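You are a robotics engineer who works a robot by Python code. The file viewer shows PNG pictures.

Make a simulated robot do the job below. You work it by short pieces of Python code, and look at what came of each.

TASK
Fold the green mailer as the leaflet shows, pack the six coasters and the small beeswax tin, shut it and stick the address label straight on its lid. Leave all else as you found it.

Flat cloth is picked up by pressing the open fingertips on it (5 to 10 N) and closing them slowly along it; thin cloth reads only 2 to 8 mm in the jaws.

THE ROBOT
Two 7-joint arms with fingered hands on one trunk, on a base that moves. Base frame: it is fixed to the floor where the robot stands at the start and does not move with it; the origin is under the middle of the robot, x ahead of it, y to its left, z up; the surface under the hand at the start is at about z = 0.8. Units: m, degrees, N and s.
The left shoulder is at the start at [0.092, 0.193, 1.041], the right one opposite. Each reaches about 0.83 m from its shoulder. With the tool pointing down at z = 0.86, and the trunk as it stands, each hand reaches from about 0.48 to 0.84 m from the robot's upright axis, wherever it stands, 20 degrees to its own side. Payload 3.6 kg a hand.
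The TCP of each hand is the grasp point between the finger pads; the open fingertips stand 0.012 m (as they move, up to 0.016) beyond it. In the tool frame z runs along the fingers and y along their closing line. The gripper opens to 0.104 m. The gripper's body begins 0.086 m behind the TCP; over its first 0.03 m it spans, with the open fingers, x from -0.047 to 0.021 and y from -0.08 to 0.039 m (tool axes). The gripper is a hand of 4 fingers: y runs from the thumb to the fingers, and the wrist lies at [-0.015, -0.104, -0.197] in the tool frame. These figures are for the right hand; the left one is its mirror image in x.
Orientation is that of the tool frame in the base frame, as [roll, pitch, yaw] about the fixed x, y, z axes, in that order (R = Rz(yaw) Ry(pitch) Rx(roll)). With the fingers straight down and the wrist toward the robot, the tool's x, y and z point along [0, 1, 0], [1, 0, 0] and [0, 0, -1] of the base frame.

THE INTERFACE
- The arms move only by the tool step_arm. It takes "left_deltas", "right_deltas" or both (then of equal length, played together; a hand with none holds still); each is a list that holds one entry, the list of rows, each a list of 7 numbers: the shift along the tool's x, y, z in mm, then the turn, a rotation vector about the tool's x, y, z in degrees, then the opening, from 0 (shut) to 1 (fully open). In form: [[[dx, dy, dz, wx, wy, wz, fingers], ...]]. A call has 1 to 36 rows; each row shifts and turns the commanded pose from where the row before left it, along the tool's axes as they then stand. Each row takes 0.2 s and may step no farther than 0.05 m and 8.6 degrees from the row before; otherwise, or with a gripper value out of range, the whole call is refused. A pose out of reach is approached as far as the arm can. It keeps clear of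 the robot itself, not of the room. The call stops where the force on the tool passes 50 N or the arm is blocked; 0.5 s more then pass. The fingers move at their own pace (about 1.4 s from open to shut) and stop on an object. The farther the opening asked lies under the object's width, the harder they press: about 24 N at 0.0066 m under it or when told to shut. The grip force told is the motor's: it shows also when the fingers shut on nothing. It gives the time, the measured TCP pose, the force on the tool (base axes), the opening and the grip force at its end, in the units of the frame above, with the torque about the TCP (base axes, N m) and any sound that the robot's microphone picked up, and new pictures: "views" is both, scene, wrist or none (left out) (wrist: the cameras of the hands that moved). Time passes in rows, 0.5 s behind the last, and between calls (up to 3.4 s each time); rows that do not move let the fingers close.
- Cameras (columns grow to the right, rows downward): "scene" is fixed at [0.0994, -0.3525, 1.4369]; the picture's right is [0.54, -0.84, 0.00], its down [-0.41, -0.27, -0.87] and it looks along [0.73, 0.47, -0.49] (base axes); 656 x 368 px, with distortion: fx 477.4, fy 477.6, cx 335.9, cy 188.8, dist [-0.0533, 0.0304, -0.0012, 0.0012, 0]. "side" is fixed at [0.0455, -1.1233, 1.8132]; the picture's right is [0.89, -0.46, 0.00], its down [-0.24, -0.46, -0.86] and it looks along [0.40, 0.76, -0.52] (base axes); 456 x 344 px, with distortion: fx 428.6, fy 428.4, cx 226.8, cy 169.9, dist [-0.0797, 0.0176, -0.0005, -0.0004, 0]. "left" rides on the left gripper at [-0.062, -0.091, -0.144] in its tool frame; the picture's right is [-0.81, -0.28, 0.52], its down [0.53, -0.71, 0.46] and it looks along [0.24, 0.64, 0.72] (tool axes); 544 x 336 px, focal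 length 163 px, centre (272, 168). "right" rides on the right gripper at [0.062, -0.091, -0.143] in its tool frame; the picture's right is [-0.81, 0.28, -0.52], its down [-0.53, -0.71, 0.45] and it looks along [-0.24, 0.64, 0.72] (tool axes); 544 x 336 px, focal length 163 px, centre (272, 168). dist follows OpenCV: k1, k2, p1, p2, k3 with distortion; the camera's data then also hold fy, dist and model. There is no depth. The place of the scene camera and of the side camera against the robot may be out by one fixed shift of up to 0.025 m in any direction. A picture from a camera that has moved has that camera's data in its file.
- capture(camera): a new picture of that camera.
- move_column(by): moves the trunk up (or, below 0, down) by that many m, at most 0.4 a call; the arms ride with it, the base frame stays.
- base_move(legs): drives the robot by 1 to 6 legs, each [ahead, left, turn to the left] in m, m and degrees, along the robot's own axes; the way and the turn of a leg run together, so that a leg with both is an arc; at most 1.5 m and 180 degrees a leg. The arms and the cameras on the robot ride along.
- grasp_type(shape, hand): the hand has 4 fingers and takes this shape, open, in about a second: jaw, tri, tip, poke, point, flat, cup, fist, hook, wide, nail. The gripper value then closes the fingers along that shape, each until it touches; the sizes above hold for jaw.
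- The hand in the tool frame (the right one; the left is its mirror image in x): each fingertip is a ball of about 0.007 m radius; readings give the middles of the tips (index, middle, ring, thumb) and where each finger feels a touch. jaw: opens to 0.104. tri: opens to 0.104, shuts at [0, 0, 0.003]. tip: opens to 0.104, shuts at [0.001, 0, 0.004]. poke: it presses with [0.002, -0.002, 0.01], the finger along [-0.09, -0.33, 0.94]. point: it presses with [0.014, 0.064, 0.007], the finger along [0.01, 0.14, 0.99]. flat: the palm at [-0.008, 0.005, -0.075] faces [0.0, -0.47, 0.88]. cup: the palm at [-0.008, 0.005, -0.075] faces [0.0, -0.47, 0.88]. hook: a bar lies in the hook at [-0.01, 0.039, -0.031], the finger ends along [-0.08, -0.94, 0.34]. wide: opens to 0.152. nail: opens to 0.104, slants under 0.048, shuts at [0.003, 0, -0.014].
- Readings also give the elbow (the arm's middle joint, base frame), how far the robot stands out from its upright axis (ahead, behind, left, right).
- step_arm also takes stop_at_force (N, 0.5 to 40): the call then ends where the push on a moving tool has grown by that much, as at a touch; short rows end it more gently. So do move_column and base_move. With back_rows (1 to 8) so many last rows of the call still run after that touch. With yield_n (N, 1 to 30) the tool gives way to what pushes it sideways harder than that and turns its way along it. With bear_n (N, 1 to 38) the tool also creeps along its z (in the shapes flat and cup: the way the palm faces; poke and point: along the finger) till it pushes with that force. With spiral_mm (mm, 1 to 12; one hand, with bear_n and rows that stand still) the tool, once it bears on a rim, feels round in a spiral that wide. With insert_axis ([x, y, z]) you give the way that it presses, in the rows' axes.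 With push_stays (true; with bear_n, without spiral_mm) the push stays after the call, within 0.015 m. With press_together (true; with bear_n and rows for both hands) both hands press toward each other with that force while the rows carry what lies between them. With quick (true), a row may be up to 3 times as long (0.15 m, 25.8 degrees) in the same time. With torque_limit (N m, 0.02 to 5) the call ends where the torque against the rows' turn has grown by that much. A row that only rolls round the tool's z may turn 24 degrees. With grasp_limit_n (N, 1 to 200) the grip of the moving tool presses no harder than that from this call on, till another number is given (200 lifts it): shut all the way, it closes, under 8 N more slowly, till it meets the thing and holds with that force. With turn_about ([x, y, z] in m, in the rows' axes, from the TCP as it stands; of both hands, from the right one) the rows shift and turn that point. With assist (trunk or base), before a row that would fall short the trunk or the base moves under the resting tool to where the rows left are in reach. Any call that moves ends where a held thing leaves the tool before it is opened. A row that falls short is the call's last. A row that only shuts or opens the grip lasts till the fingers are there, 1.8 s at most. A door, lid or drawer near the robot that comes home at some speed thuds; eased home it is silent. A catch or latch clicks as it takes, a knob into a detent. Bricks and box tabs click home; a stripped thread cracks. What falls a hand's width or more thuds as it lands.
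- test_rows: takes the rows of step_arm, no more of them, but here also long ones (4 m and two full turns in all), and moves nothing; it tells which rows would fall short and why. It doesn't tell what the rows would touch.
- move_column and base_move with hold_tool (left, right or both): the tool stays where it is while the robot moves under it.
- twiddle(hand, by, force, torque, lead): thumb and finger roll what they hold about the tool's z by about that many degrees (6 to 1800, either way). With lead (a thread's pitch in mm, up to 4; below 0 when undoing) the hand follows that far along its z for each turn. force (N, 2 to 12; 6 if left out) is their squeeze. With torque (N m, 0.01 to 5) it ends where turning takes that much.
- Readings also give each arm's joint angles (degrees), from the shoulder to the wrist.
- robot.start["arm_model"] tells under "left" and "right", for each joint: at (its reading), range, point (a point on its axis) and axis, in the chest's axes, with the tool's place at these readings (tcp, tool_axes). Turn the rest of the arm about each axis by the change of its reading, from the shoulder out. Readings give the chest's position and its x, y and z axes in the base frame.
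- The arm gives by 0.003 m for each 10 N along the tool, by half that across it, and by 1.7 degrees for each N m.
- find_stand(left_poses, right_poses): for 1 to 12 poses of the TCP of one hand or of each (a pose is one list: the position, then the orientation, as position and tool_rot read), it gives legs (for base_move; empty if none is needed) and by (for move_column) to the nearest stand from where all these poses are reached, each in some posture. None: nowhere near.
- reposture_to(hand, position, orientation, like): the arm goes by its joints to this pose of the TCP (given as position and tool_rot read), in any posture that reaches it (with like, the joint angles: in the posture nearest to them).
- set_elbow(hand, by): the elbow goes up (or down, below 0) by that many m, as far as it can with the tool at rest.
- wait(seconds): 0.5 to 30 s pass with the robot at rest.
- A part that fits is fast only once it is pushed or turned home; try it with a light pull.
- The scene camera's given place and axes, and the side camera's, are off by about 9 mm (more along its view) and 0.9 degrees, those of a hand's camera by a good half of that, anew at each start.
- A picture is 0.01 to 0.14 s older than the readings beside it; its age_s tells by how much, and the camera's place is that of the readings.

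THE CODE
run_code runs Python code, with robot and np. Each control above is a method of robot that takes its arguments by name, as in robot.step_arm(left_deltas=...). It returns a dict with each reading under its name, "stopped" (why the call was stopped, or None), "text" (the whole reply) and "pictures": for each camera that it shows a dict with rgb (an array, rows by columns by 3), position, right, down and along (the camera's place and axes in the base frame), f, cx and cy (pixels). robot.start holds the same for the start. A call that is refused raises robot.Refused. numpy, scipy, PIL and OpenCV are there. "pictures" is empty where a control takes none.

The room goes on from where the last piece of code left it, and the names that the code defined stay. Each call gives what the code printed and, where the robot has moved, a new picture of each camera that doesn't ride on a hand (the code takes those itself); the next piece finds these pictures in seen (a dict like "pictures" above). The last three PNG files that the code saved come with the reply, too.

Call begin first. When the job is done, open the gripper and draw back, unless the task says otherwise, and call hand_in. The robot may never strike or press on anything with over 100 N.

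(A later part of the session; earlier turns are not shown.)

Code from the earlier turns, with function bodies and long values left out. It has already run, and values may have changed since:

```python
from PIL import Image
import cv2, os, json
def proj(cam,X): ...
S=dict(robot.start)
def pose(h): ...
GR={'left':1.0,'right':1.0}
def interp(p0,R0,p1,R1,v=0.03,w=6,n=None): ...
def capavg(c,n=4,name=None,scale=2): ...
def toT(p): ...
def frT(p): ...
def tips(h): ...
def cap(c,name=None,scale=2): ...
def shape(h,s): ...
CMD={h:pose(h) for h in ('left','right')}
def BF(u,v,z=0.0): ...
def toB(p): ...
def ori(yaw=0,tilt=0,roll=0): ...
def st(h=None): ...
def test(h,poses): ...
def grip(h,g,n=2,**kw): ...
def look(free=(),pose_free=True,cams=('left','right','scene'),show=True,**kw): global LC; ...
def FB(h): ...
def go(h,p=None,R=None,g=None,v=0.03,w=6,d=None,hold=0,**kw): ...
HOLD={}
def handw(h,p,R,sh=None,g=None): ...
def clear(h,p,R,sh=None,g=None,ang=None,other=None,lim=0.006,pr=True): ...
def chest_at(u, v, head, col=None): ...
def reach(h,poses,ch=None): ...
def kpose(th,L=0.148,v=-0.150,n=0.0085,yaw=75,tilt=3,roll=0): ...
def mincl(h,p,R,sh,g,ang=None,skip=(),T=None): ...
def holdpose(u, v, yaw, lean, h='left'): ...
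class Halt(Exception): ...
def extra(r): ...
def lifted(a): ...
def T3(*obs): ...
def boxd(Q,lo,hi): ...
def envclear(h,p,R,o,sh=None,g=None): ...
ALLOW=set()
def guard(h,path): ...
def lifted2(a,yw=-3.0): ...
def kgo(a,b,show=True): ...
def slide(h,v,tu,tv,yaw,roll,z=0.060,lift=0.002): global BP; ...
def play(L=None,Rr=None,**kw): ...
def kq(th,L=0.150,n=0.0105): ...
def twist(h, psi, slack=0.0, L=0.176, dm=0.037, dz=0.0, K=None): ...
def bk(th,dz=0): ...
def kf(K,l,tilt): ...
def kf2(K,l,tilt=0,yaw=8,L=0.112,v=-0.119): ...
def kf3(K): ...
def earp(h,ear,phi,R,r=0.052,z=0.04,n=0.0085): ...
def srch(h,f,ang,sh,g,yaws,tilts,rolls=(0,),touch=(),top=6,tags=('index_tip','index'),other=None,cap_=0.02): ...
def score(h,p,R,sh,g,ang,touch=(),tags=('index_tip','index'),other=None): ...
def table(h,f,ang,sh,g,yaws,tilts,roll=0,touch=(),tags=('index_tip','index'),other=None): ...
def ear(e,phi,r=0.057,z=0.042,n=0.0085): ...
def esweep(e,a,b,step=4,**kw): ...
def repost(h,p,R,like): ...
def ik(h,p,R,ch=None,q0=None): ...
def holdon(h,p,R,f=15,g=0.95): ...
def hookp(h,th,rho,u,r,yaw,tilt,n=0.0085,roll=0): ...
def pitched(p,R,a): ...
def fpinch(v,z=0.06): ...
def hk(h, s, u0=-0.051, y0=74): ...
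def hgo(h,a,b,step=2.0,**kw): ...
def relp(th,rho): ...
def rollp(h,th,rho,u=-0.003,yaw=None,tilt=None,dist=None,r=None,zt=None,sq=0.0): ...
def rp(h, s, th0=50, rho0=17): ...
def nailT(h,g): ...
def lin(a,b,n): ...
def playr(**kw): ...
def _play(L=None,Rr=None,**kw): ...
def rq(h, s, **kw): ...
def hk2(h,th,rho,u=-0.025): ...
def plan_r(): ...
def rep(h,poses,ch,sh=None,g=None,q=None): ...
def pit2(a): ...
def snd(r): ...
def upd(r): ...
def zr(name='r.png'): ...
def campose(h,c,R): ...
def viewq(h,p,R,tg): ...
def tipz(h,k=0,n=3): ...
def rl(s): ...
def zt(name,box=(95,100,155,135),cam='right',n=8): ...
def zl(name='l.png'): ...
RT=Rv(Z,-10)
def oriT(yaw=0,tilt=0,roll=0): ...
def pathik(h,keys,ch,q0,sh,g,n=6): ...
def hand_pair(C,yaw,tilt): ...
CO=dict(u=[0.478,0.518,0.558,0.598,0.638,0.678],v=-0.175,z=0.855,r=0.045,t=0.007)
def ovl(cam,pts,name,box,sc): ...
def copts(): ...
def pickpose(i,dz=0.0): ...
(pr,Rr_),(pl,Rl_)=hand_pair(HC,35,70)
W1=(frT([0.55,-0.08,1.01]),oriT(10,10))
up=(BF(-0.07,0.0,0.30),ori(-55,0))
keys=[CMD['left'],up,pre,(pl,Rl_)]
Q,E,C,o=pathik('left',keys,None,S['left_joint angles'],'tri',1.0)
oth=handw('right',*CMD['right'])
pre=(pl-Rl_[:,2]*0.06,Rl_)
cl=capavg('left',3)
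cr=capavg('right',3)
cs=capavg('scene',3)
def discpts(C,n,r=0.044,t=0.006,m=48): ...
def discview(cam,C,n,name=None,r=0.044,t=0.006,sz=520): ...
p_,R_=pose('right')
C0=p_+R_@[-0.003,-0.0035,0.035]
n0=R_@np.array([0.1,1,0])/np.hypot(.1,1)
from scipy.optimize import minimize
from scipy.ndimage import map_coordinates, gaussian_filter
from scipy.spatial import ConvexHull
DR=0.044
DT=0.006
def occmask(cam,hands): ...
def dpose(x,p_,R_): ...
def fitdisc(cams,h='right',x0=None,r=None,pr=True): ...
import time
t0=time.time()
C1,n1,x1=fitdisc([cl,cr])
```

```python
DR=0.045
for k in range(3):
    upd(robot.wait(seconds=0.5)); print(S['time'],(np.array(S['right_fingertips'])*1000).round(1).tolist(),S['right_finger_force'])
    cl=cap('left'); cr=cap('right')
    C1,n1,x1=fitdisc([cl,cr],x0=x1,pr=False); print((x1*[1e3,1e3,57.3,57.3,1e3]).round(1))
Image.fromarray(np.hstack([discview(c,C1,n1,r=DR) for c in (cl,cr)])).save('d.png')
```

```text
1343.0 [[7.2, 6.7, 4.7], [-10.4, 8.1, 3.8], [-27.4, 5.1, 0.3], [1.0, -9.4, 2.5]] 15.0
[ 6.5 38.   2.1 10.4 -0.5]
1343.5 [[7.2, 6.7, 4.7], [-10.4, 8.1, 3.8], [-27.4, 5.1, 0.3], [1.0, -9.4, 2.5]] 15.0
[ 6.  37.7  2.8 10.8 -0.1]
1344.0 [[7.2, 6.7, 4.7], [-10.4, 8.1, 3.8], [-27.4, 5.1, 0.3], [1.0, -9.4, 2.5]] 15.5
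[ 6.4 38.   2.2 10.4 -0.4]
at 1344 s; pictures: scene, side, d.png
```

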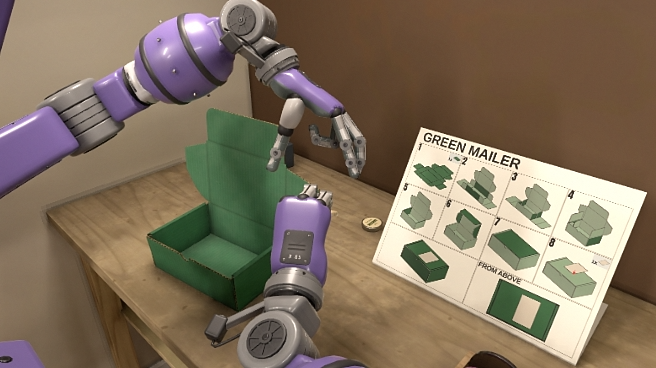

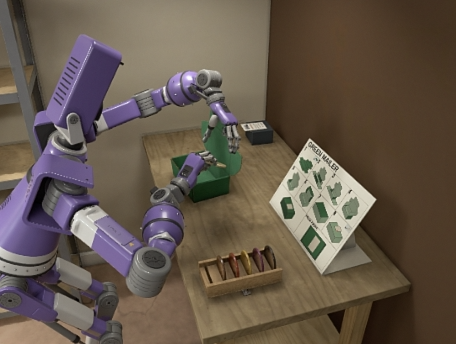

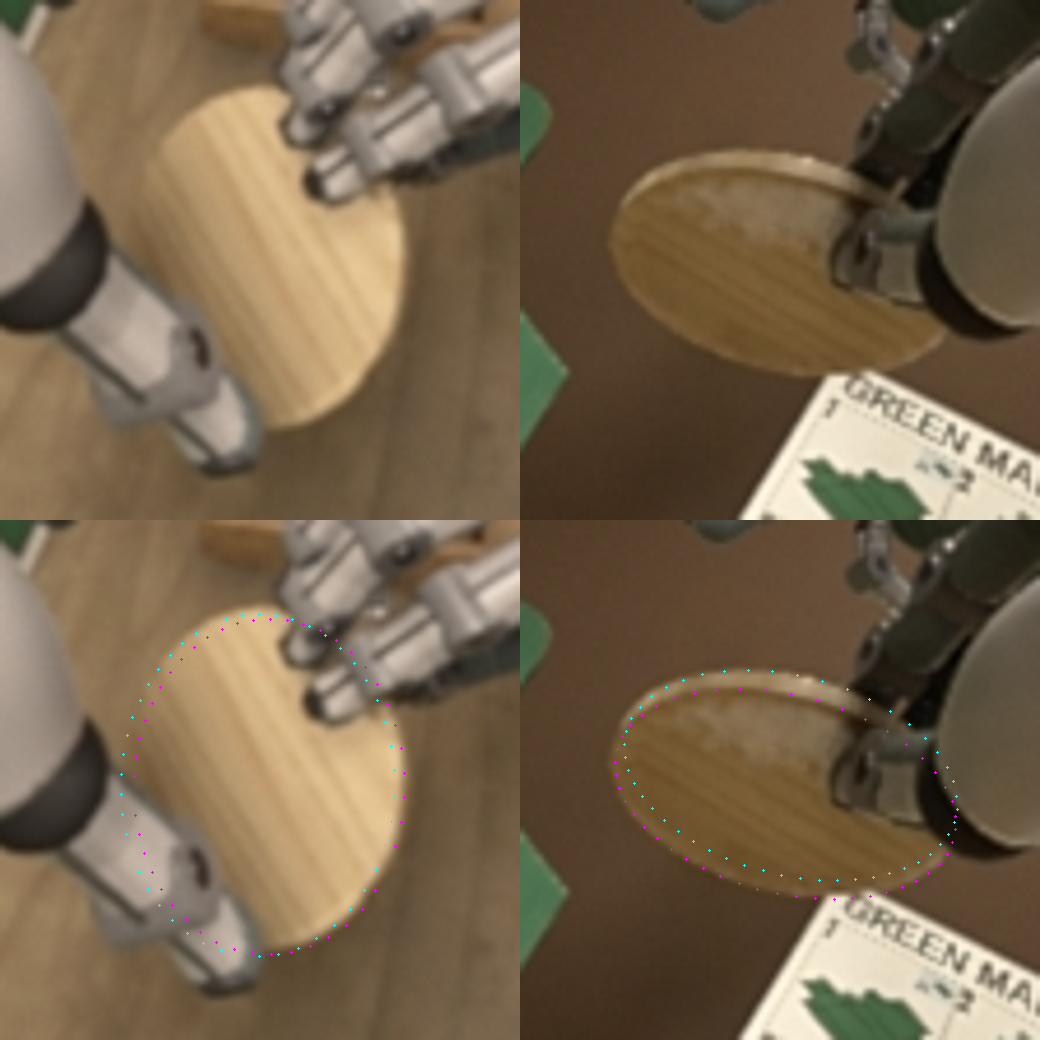

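```python
def leftgrasp(C,n):
    zr_=pose('right')[1][:,2]; xl=zr_-n*(zr_@n); xl/=np.linalg.norm(xl)
    Rl=np.stack([xl,np.cross(-n,xl),-n],1); return C-Rl@[0.0,0,0.0028],Rl
pg,Rg=leftgrasp(C1,n1)
oth=handw('right',*pose('right')); clear('left',pg,Rg,'tri',1.0,other=oth,lim=0.03); clear('left',pg,Rg,'tri',0.85,other=oth,lim=0.03)
go('left',pg-Rg[:,2]*0.025,Rg,v=0.012,w=3,hold=2)
cl=cap('left'); cr=cap('right'); C1,n1,x1=fitdisc([cl,cr],x0=x1,pr=False); print((x1*[1e3,1e3,57.3,57.3,1e3]).round(1))
pg,Rg=leftgrasp(C1,n1)
r=go('left',pg,Rg,v=0.005,w=2,hold=2,stop_at_force=3); st()
cl=capavg('left',2); cr=capavg('right',2); cs=capavg('scene',2)
C1,n1,x1=fitdisc([cl,cr],x0=x1,pr=False); print((x1*[1e3,1e3,57.3,57.3,1e3]).round(1)); p_,R_=pose('left'); print('disc in left',((C1-p_)@R_*1000).round(1),(n1@R_).round(3))
Image.fromarray(np.hstack([discview(c,C1,n1,r=DR) for c in (cl,cr,cs)])).save('d.png')
```

```text
index/other:16 index_tip/other:17
    index/other:12 index_tip/other:13 middle/other:28 middle_tip/other:29
[ 7.4 37.   2.  10.  -0.7]
  L B [-0.0573 -0.2784  0.2652] err mm [ 0.1 -0.  -0.2] deg 0.3 F_B [-0.4 -0.  -0.1] w 0.1017 gf 0.0 touch None
  R B [-0.0844 -0.3     0.2819] err mm [ 0.6 -0.4 -0.1] deg 0.1 F_B [-0.2  0.1 -0.1] w 0.0002 gf 15.2 touch [[0.0065, 0.0029, 0.0036], [-0.0095, 0.0029, 0.0033], [-0.0245, 0.0027, 0.0059], [0.0018, -0.0035, 0.0037]]
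[ 7.1 35.9  2.  10.5 -0.9]
disc in left [-1.1  0.1  3.2] [ 0.008  0.002 -1.   ]
at 1347 s; pictures: scene, side, d.png
```

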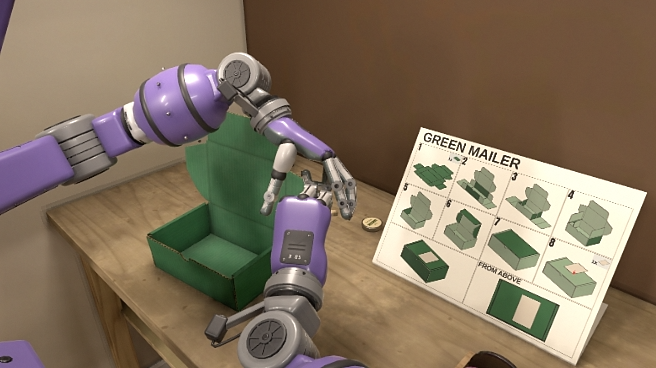

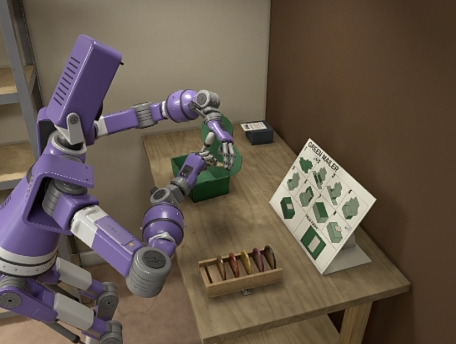

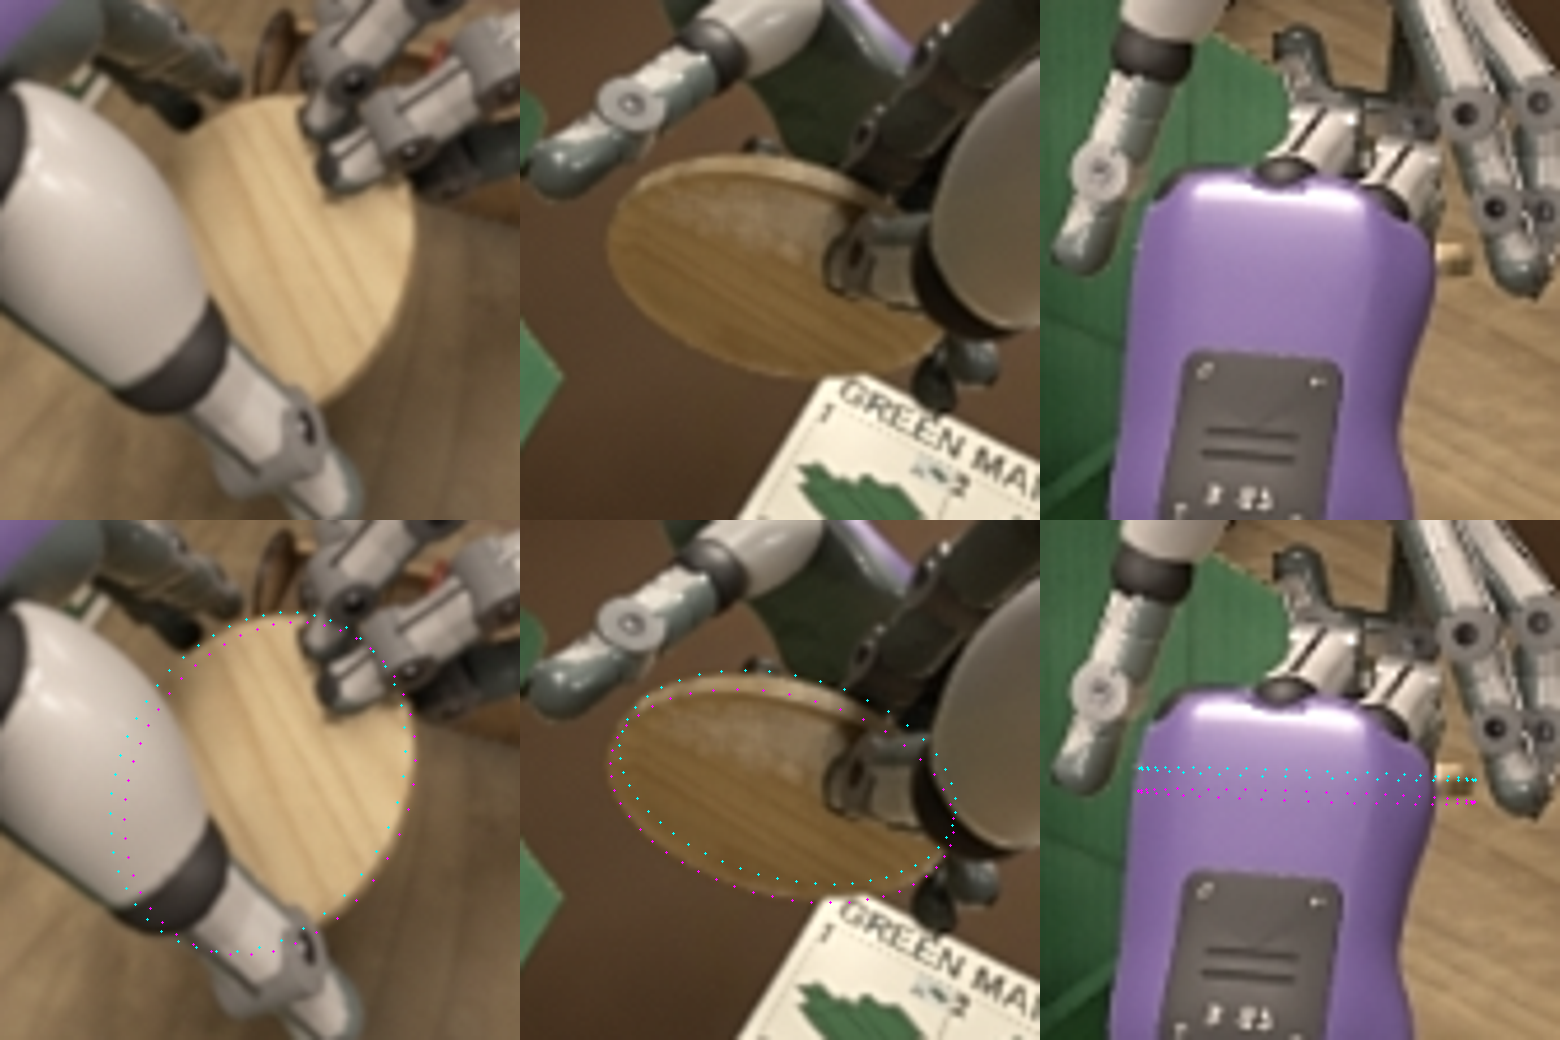

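```python
grip('left',0.7,n=6,grasp_limit_n=7); go('left',hold=2); st(); print((np.array(S['left_fingertips'])*1000).round(1))
cl=capavg('left',2); cr=capavg('right',2); cs=capavg('scene',2)
C1,n1,x1=fitdisc([cl,cr],x0=x1,pr=False); print((x1*[1e3,1e3,57.3,57.3,1e3]).round(1)); p_,R_=pose('left'); print('disc in left',((C1-p_)@R_*1000).round(1),(n1@R_).round(3))
Image.fromarray(np.hstack([discview(c,C1,n1,r=DR) for c in (cl,cr,cs)])).save('d.png')
```

```text
L B [-0.0572 -0.2785  0.2653] err mm [ 0.2 -0.1 -0.1] deg 0.3 F_B [ 0.3 -0.6 -0. ] w 0.0833 gf 7.1 touch [[-0.0073, 0.0437, 0.0039], [0.008, 0.0443, 0.0036], None, [-0.0001, -0.045, 0.0007]]
  R B [-0.0845 -0.2998  0.2819] err mm [ 0.5 -0.2 -0.1] deg 0.2 F_B [-0.4  0.6 -0.3] w 0.0002 gf 14.9 touch [[0.0071, 0.0022, 0.0034], [-0.0105, 0.0029, 0.0039], [-0.0251, 0.0026, 0.0071], [0.0011, -0.0038, 0.0035]]
[[ -9.4  49.2   3.8]
 [  9.6  48.7   3.8]
 [ 25.6  -4.8 -65.3]
 [ -0.1 -50.4   2.7]]
[ 8.9 37.9  1.9  7.4 -1.9]
disc in left [ 0.8 -2.1  2.4] [-0.044  0.004 -0.999]
at 1350 s; pictures: scene, side, d.png
```

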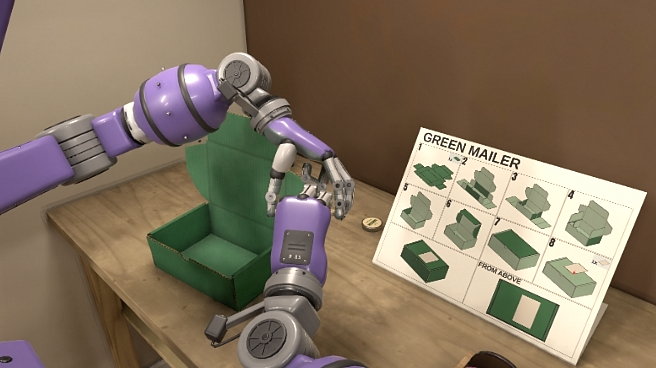

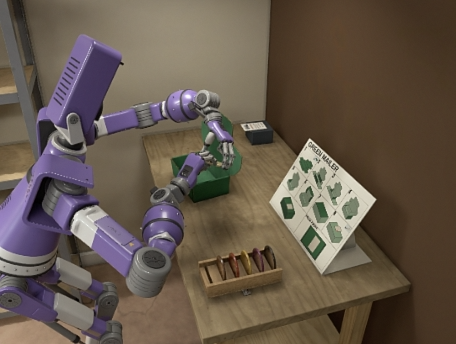

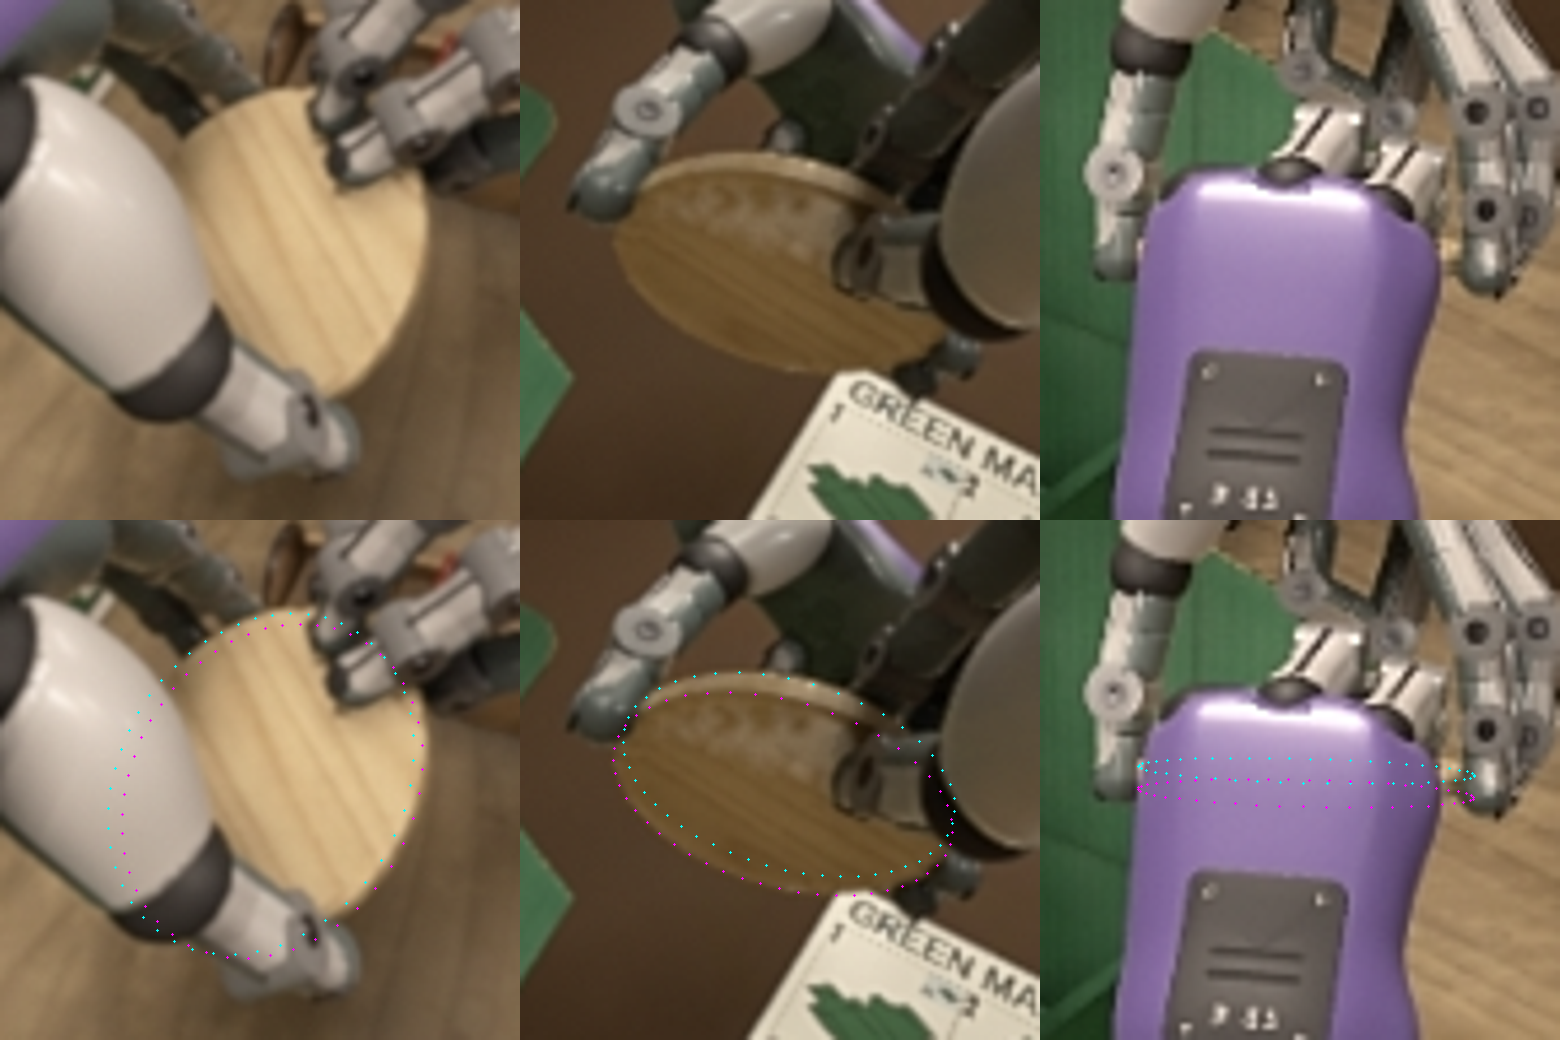

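```python
HOLD['left']=True; HOLD['right']=False
grip('right',0.16,n=5); go('right',hold=2); st()
def rimok():
    t=S.get('left_touch'); return t is not None and t[3] is not None and (t[0] is not None or t[1] is not None) and S['left_gripper_width']>0.075
if rimok():
    grip('right',0.25,n=2)
    go('right',d=-CMD['right'][1][:,2]*0.045,v=0.01,hold=1); st()
cl=capavg('left',2,'l.png'); cr=capavg('right',2,'r.png')
```

```text
L B [-0.0573 -0.2784  0.2653] err mm [ 0.1 -0.  -0.1] deg 0.3 F_B [ 0.1 -0.1 -0.1] w 0.0832 gf 7.0 touch [[-0.0074, 0.0438, 0.0038], [0.008, 0.0435, 0.0043], None, [0.0001, -0.0456, 0.0003]]
  R B [-0.0844 -0.2999  0.2819] err mm [ 0.6 -0.3 -0.1] deg 0.2 F_B [ 0.   0.2 -0.2] w 0.015 gf 0.1 touch None
  L B [-0.0572 -0.2784  0.2653] err mm [ 0.2 -0.  -0.1] deg 0.3 F_B [-0.1  0.4 -0.1] w 0.0832 gf 7.2 touch [[-0.008, 0.0439, 0.0042], [0.0081, 0.0438, 0.0038], None, [0.0, -0.0443, 0.0006]]
  R B [-0.1227 -0.319   0.2969] err mm [ 0.3 -0.7 -0.5] deg 0.1 F_B [-0.2 -0.4  0.2] w 0.0227 gf 0.0 touch None
at 1355 s; pictures: scene, side, l.png, r.png
```

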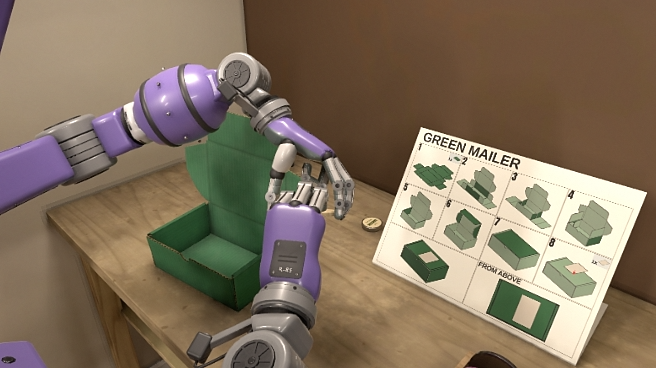

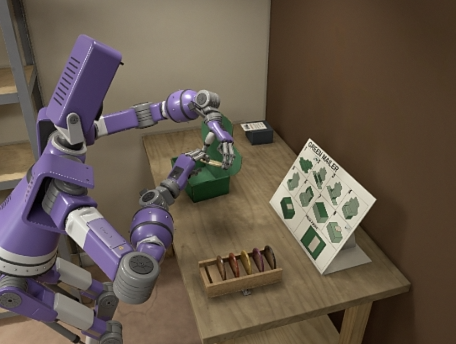

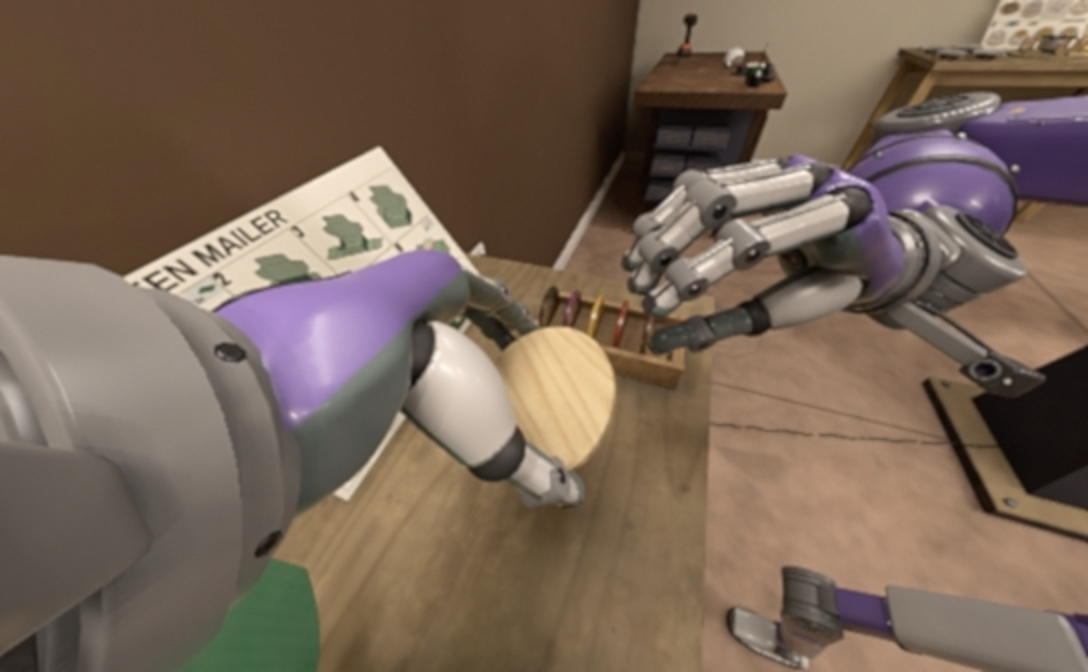

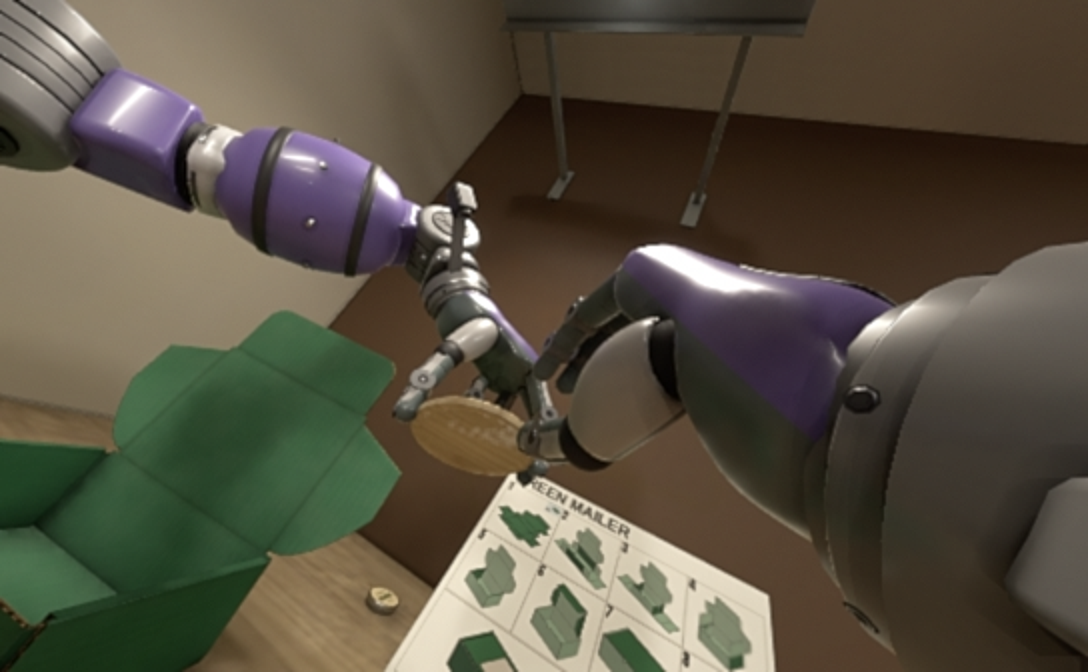

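```python
SU,SV=0.010,-0.025
Rp=ori(-70,0)
for z in(0.014,0.05,0.1,0.15): 
    print(z); clear('left',BF(SU,SV,z),Rp,'tri',0.85,lim=0.025); clear('left',BF(SU,SV,z),Rp,'tri',1.0,lim=0.025)
k1=(BF(-0.045,-0.10,0.26),ori(-65,0)); k2=(BF(SU-0.015,SV,0.15),Rp); k3=(BF(SU,SV,0.07),Rp); k4=(BF(SU,SV,0.014),Rp)
keys=[CMD['left'],k1,k2,k3,k4]
Q,E,C,o=pathik('left',keys,None,S['left_joint angles'],'tri',0.85); print(Q.round(0)[::2],E,C,toT(o[3]))
oth=handw('right',*CMD['right'])
for a,b in zip(keys[:-1],keys[1:]):
    for k in interp(*a,*b,n=3): clear('left',*k,'tri',0.85,other=oth,lim=0.03)
pa=sum([interp(*a,*b,0.025,5) for a,b in zip(keys[:-1],keys[1:])],[]); print(len(pa),test('left',pa))
```

```text
0.014
    middle/floor:-1 middle_tip/floor:0 index/floor:0 thumb/floor:1 index_tip/floor:1 thumb_tip/floor:2 middle/table:2 middle_tip/table:3 index/table:3 thumb/table:4 index_tip/table:4 thumb_tip/table:5 palm/lid:21 palm/K:23 curl/K:24 index/ir:25
    middle/floor:-1 middle_tip/floor:0 index/floor:0 thumb/floor:1 index_tip/floor:1 thumb_tip/floor:2 middle/table:2 middle_tip/table:3 index/table:3 thumb/table:4 index_tip/table:4 thumb_tip/table:5 index/ir:19 palm/lid:21 index/eKr:22 palm/K:23 index_tip/ir:23 curl/K:24 middle/ir:25
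0.05
    palm/lid:25 index/ir:25
    index/ir:19 index/eKr:22 index_tip/ir:23 palm/lid:25 middle/ir:25
0.1
    
    index/ir:25
0.15
    
    
[[119.  40. -73.  87. 114. -70.  -2.]
 [121.  53. -73.  97. 106. -72.  -9.]
 [117.  62. -74.  98. 104. -69. -22.]
 [112.  64. -79.  88. 110. -64. -41.]
 [105.  60. -84.  81. 112. -56. -50.]
 [101.  57. -87.  77. 114. -50. -55.]] 0.006540871009630593 0.2223287918400598 [0.2967 0.5395 1.089 ]
    
    
    
    
    
    
    
    
    index/ir:25 palm/lid:26 index/sr:26 index/eKr:28 curl/lid:29
    palm/lid:25 index/ir:25 curl/K:28 curl/lid:28 index/eKr:28 index/sr:28
    middle/floor:18 thumb/floor:19 middle_tip/floor:19 index/floor:19 index_tip/floor:20 thumb_tip/floor:21 middle/table:21 thumb/table:22 middle_tip/table:22 index/table:22 palm/lid:23 index_tip/table:23 thumb_tip/table:24 index/ir:25 curl/K:26 curl/lid:28 index/eKr:28
    middle/floor:-1 middle_tip/floor:0 index/floor:0 thumb/floor:1 index_tip/floor:1 thumb_tip/floor:2 middle/table:2 middle_tip/table:3 index/table:3 thumb/table:4 index_tip/table:4 thumb_tip/table:5 palm/lid:21 palm/K:23 curl/K:24 index/ir:25 curl/lid:28 index/eKr:28 middle/K:29
21 every row is in reach
at 1355 s; pictures: scene, side
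```

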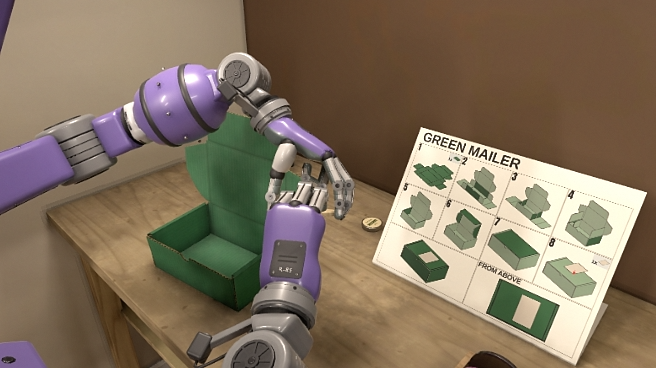

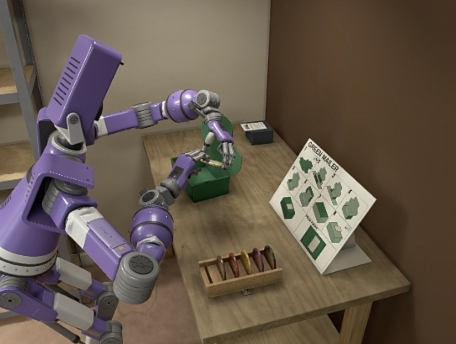

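```python
pa=sum([interp(*a,*b,0.02,4) for a,b in zip(keys[:3],keys[1:4])],[])
play(L=pa+[pa[-1]]); st('left')
if rimok():
    go('left',BF(SU,SV,0.026),v=0.011,hold=1)
    r=go('left',BF(SU,SV,0.010),v=0.002,stop_at_force=2.5); st('left')
look(None)
```

```text
L B [ 0.0107 -0.025   0.0701] err mm [0.7 0.  0.1] deg 0.1 F_B [0.4 1.1 0.1] w 0.0843 gf 7.1 touch [[-0.0077, 0.0434, 0.0032], [0.0072, 0.0441, 0.0036], None, [0.0001, -0.0454, 0.0005]]
   TXT ["stopped in row 8 (left hand): the force on the tool changed by as much as was asked; the commanded pose now lies on the row's line, as far along as the tool got"]
  STOPPED: stopped in row 8 (left hand): the force on the tool changed by as much as was asked; the commanded pose now lies on the row's line, as far a
  L B [ 0.0102 -0.0255  0.0153] err mm [ 0.1 -0.9  0.6] deg 0.3 F_B [0.7 0.8 0.2] w 0.0841 gf 6.5 touch [[-0.0084, 0.0433, 0.0036], [0.0076, 0.0449, 0.0063], None, [-0.0005, -0.0443, 0.0005]]
at 1363 s; pictures: scene, side, l.png, r.png, s.png
```

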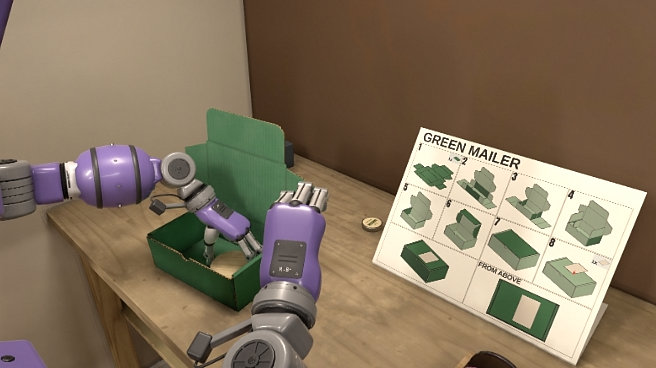

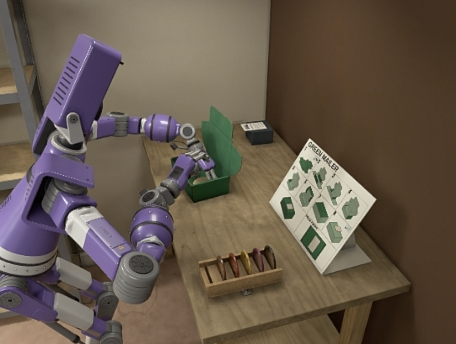

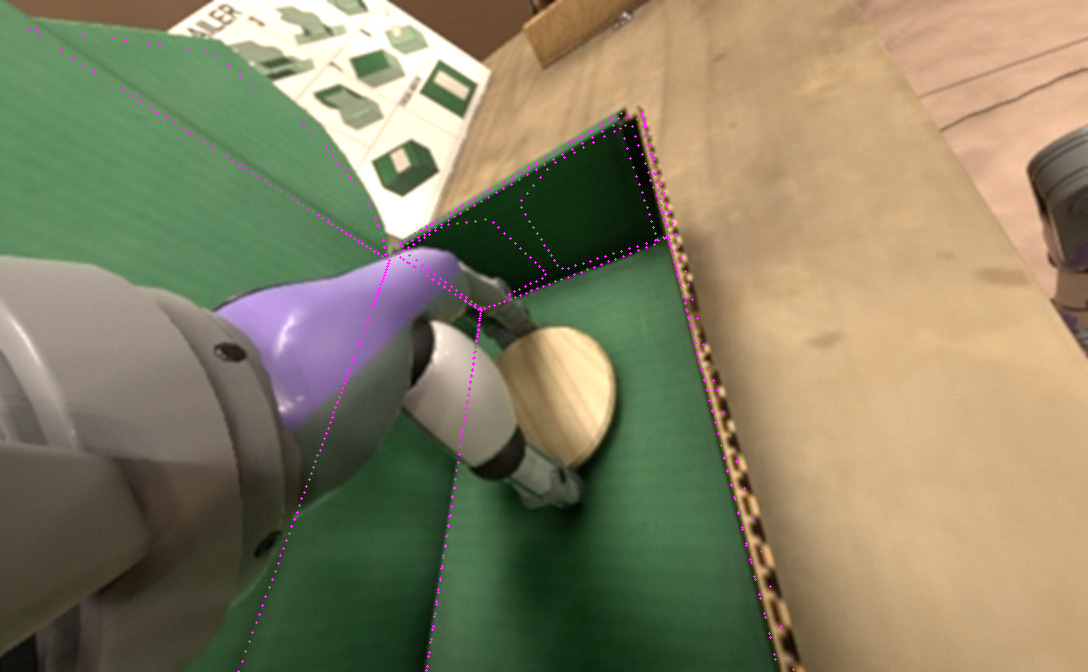

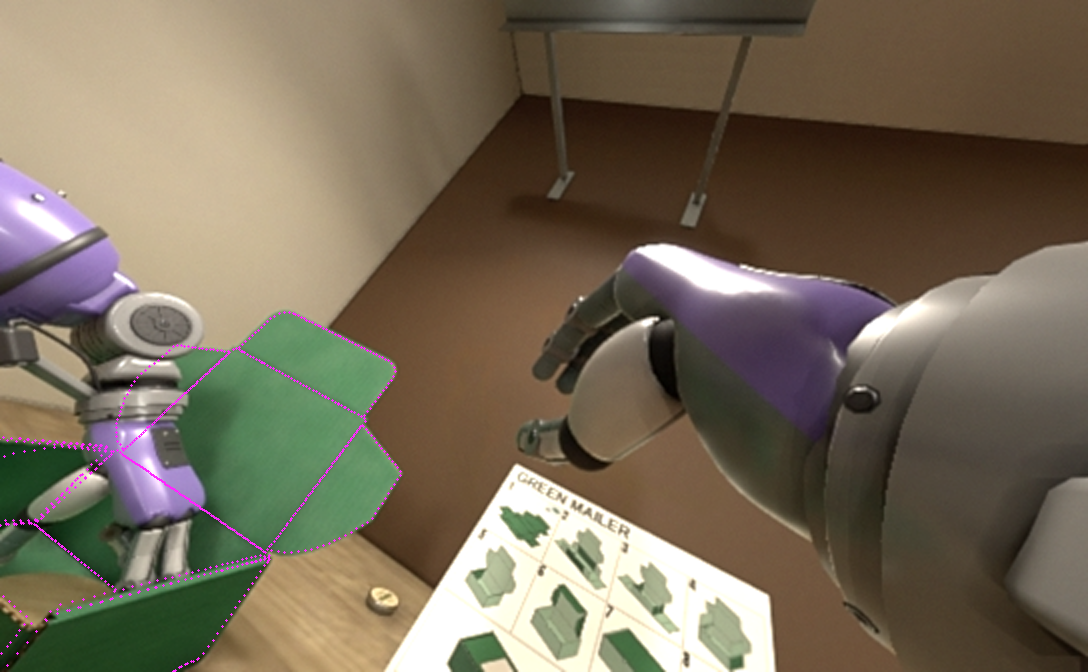

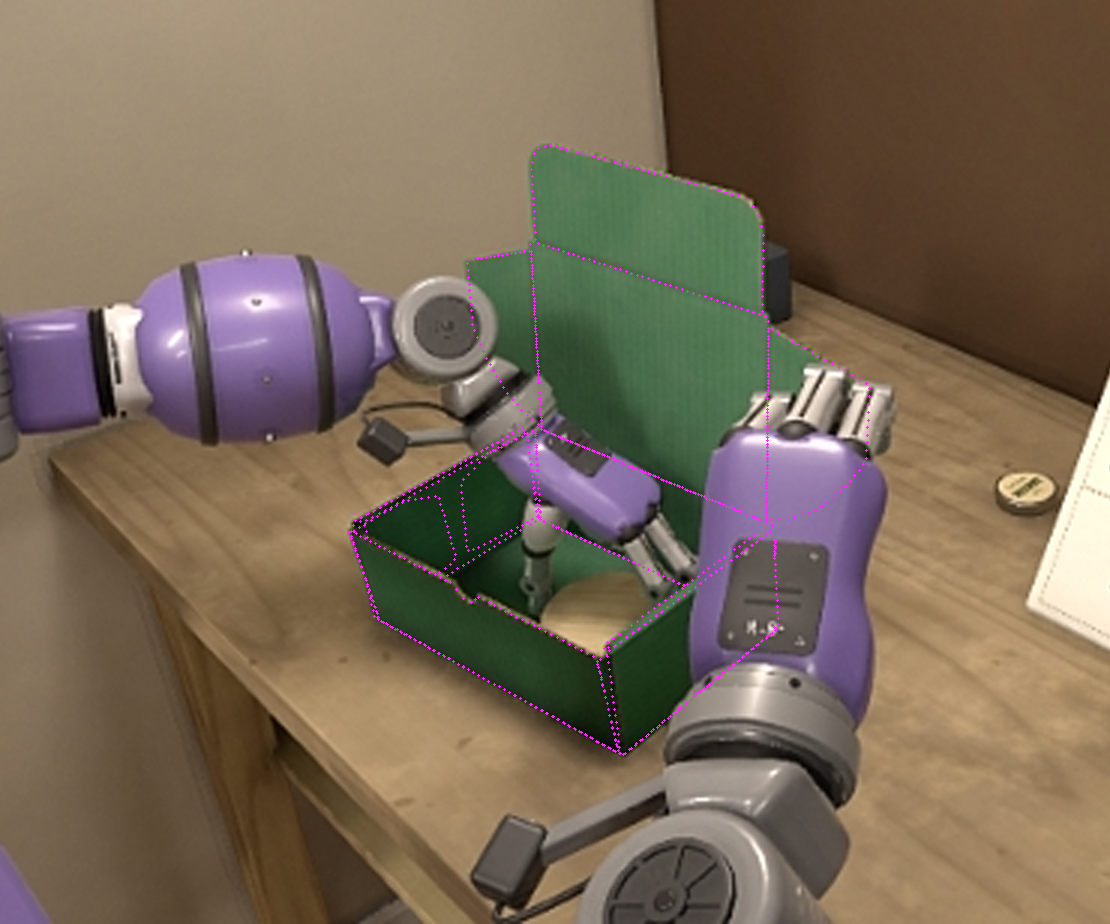

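```python
HOLD['left']=False
go('left',d=[0,0,0.0007]); grip('left',0.97,n=4); st('left')
go('left',*k3,v=0.012); play(L=interp(*k3,*k2,0.025,5)+interp(*k2,*k1,0.025,5),); st('left')
capavg('left',2,'l.png')
def pickpose(i,dz=0.0,du=-0.002):
    R=oriT(0,0); C=frT([CO['u'][i]+du,CO['v'],CO['z']+dz]); return C-R[:,2]*0.030-R@[-0.003,0,0.003],R
def right_to_rack(i):
    GR['right']=0.19
    W2=(frT([0.56,0.02,1.07]),oriT(25,45))
    ks=[CMD['right'],W2,W1,pickpose(i,0.07)]
    pa=sum([interp(*a,*b,0.03,6) for a,b in zip(ks[:-1],ks[1:])],[]); t=test('right',pa)
    if 'every row' not in t: raise Halt(t)
    play(Rr=pa); ALLOW.add('rack'); go('right',*pickpose(i,0.03),v=0.015,hold=2); ALLOW.discard('rack'); st('right')
right_to_rack(1)
c=capavg('right',3); ovl(c,copts(),'r.png',(100,80,400,300),3); print(toT(tips('right')).round(4))
```

```text
L B [ 0.0102 -0.0256  0.0153] err mm [ 0.1 -1.  -0.1] deg 0.2 F_B [-0.1  0.2  0.1] w 0.1012 gf 0.1 touch None
  L B [-0.0446 -0.1014  0.2596] err mm [ 0.4 -1.4 -0.4] deg 0.1 F_B [-0.   0.1  0.2] w 0.1012 gf 0.1 touch None
  R B [-0.1582 -0.5469  0.1155] err mm [ 1.6 -0.1 -0. ] deg 0.5 F_B [ 0.4 -0.  -0.2] w 0.0206 gf 0.1 touch None
[[ 0.5335 -0.166   0.9112]
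 [ 0.5332 -0.1832  0.9121]
 [ 0.5336 -0.2001  0.9153]
 [ 0.4989 -0.1714  0.9121]]
at 1375 s; pictures: scene, side, l.png, r.png
```

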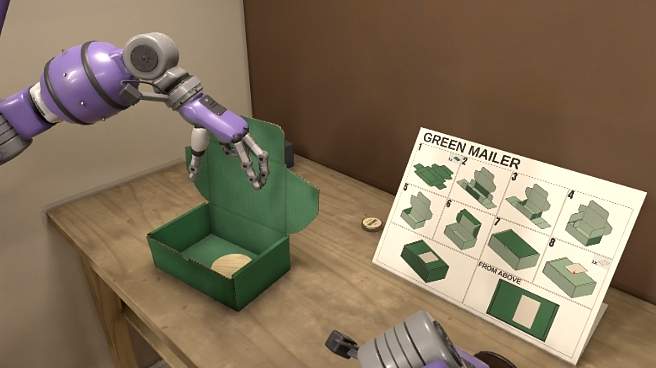

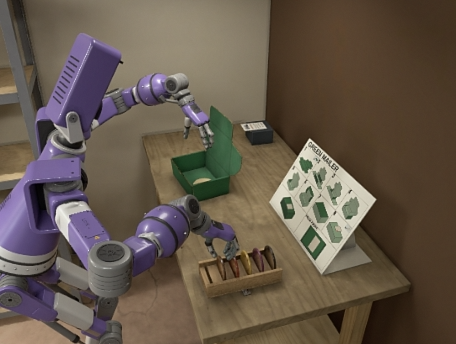

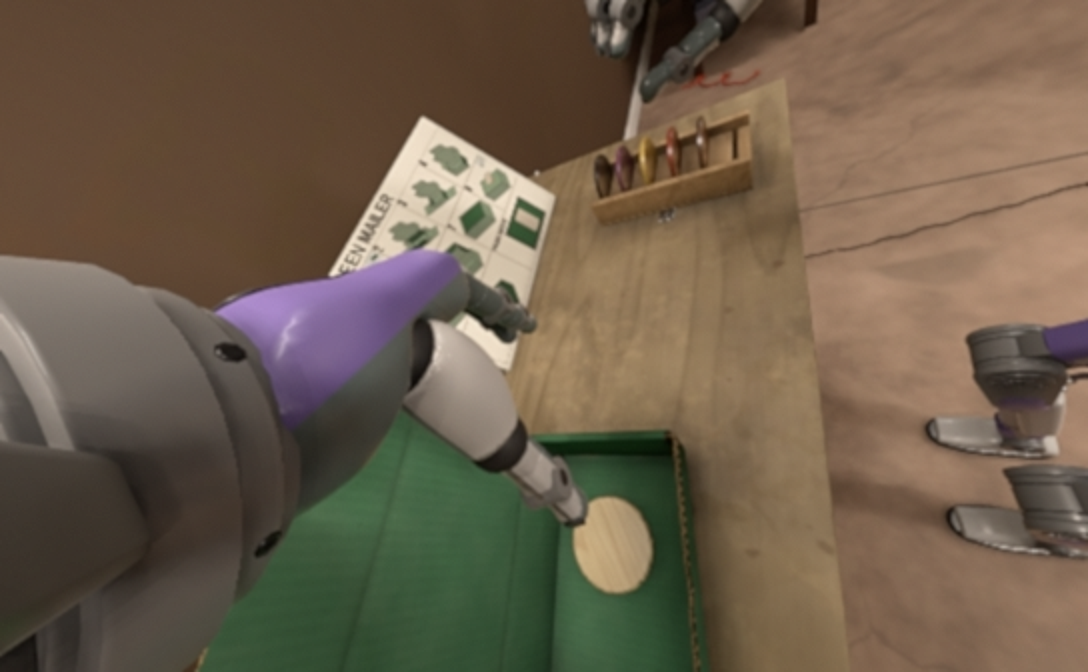

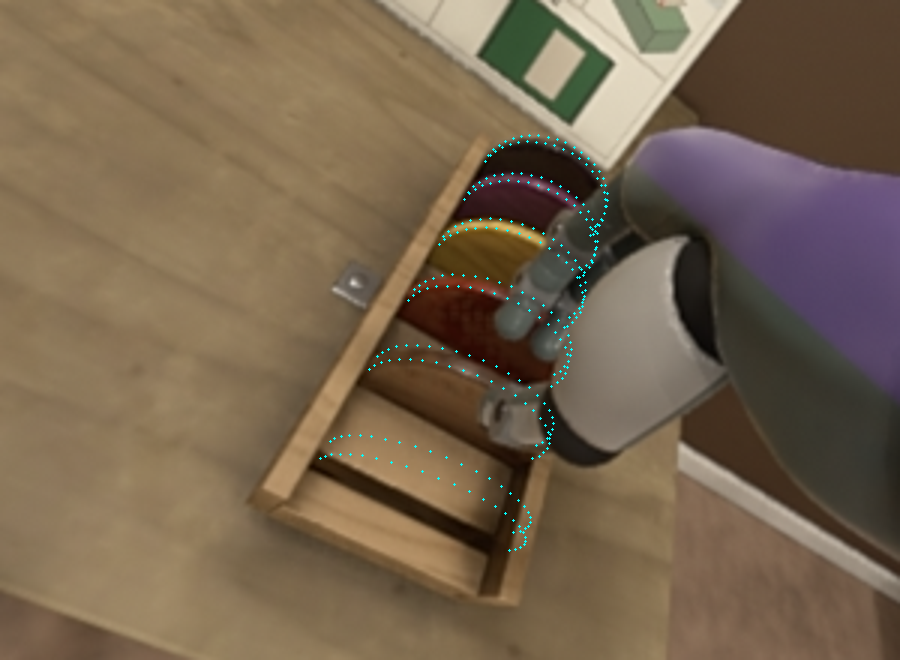

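```python
def pickpose(i,dz=0.0,du=-0.003):
    R=oriT(0,0); C=frT([CO['u'][i]+du,CO['v'],CO['z']+dz]); return C-R[:,2]*0.031-R@[-0.003,0,0.003],R
def heldR():
    t=S.get('right_touch'); return t is not None and t[3] is not None and (t[0] is not None or t[1] is not None)
def take(i):
    ALLOW.add('rack')
    try:
        go('right',*pickpose(i,0.025),g=0.155,v=0.005,hold=3)
        r=go('right',*pickpose(i),v=0.005,hold=1,stop_at_force=3.5); st('right')
        if r['stopped'] and pose('right')[0][2]>pickpose(i)[0][2]+0.004: raise Halt('stopped early')
        grip('right',0.0,n=2,grasp_limit_n=15); st('right')
        if not heldR(): raise Halt('no hold')
        HOLD['right']=True
        r=go('right',d=[0,0,0.02],v=0.005,stop_at_force=6)
        if r['stopped']: raise Halt('lift stopped')
        go('right',d=[0,0,0.10],v=0.016); st('right')
    finally: ALLOW.discard('rack')
    if not heldR(): raise Halt('lost')
    W=(frT([max(0.55,CO['u'][i]-0.03),-0.08,1.01]),oriT(10,10))
    pa=interp(*CMD['right'],*W,0.025,5)+interp(*W,pr,Rr_,0.025,5); t=test('right',pa)
    if 'every row' not in t: raise Halt(t)
    play(Rr=pa); st('right')
def measure(x0=None,show=False):
    global C1,n1,x1,cl,cr,cs
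    cl=capavg('left',2); cr=capavg('right',2)
    C1,n1,x1=fitdisc([cl,cr],x0=x0,pr=False); p_,R_=pose('left')
    print('  disc in right',(x1*[1e3,1e3,57.3,57.3,1e3]).round(1),'in left',((C1-p_)@R_*1000).round(1),(n1@R_).round(3))
    if show:
        cs=capavg('scene',2); Image.fromarray(np.hstack([discview(c,C1,n1,r=DR,sz=420) for c in (cl,cr,cs)])).save('d.png')
def lineup():
    go('left',*pre,g=1.0,v=0.025,w=5,hold=2); measure()
    pg,Rg=leftgrasp(C1,n1); go('left',pg-Rg[:,2]*0.025,Rg,v=0.012,w=3,hold=2); measure(x1,show=True)
take(1); lineup()
```

```text
R B [-0.1611 -0.5471  0.0873] err mm [-0.3 -0.6  0.8] deg 0.5 F_B [-0.6 -0.2 -0.3] w 0.016 gf 0.0 touch None
  R B [-0.1604 -0.5477  0.086 ] err mm [ 0.4 -1.1 -0.5] deg 0.4 F_B [ 1.1 -0.4  0.2] w 0.0029 gf 15.3 touch [[0.0052, 0.0026, 0.0039], [-0.011, 0.0025, 0.0045], [-0.0283, 0.0033, 0.0011], [-0.0002, -0.0042, 0.0022]]
  R B [-0.1607 -0.5475  0.2071] err mm [ 0.1 -1.   0.6] deg 0.3 F_B [ 0.  -0.1 -0.5] w 0.0022 gf 14.8 touch [[0.006, 0.0035, 0.0041], [-0.0104, 0.0017, 0.0037], [-0.0266, 0.0014, 0.0], [0.0002, -0.0042, 0.0032]]
  R B [-0.0853 -0.3006  0.2825] err mm [-0.3 -1.   0.5] deg 0.1 F_B [ 0.  -0.2 -0.1] w 0.0022 gf 15.4 touch [[0.0055, 0.0045, 0.004], [-0.0103, 0.0029, 0.0035], [-0.0267, 0.0009, -0.0013], [0.0, -0.0043, 0.0036]]
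  disc in right [-1.8 39.7 -5.6 -0.4 -2.3] in left [ 6.  -0.7 62.8] [-0.003  0.095 -0.996]
  disc in right [-2.  39.8 -6.2 -1.1 -3.2] in left [ 1.4 -0.6 27.9] [-0.017  0.013 -1.   ]
at 1389 s; pictures: scene, side, d.png
```

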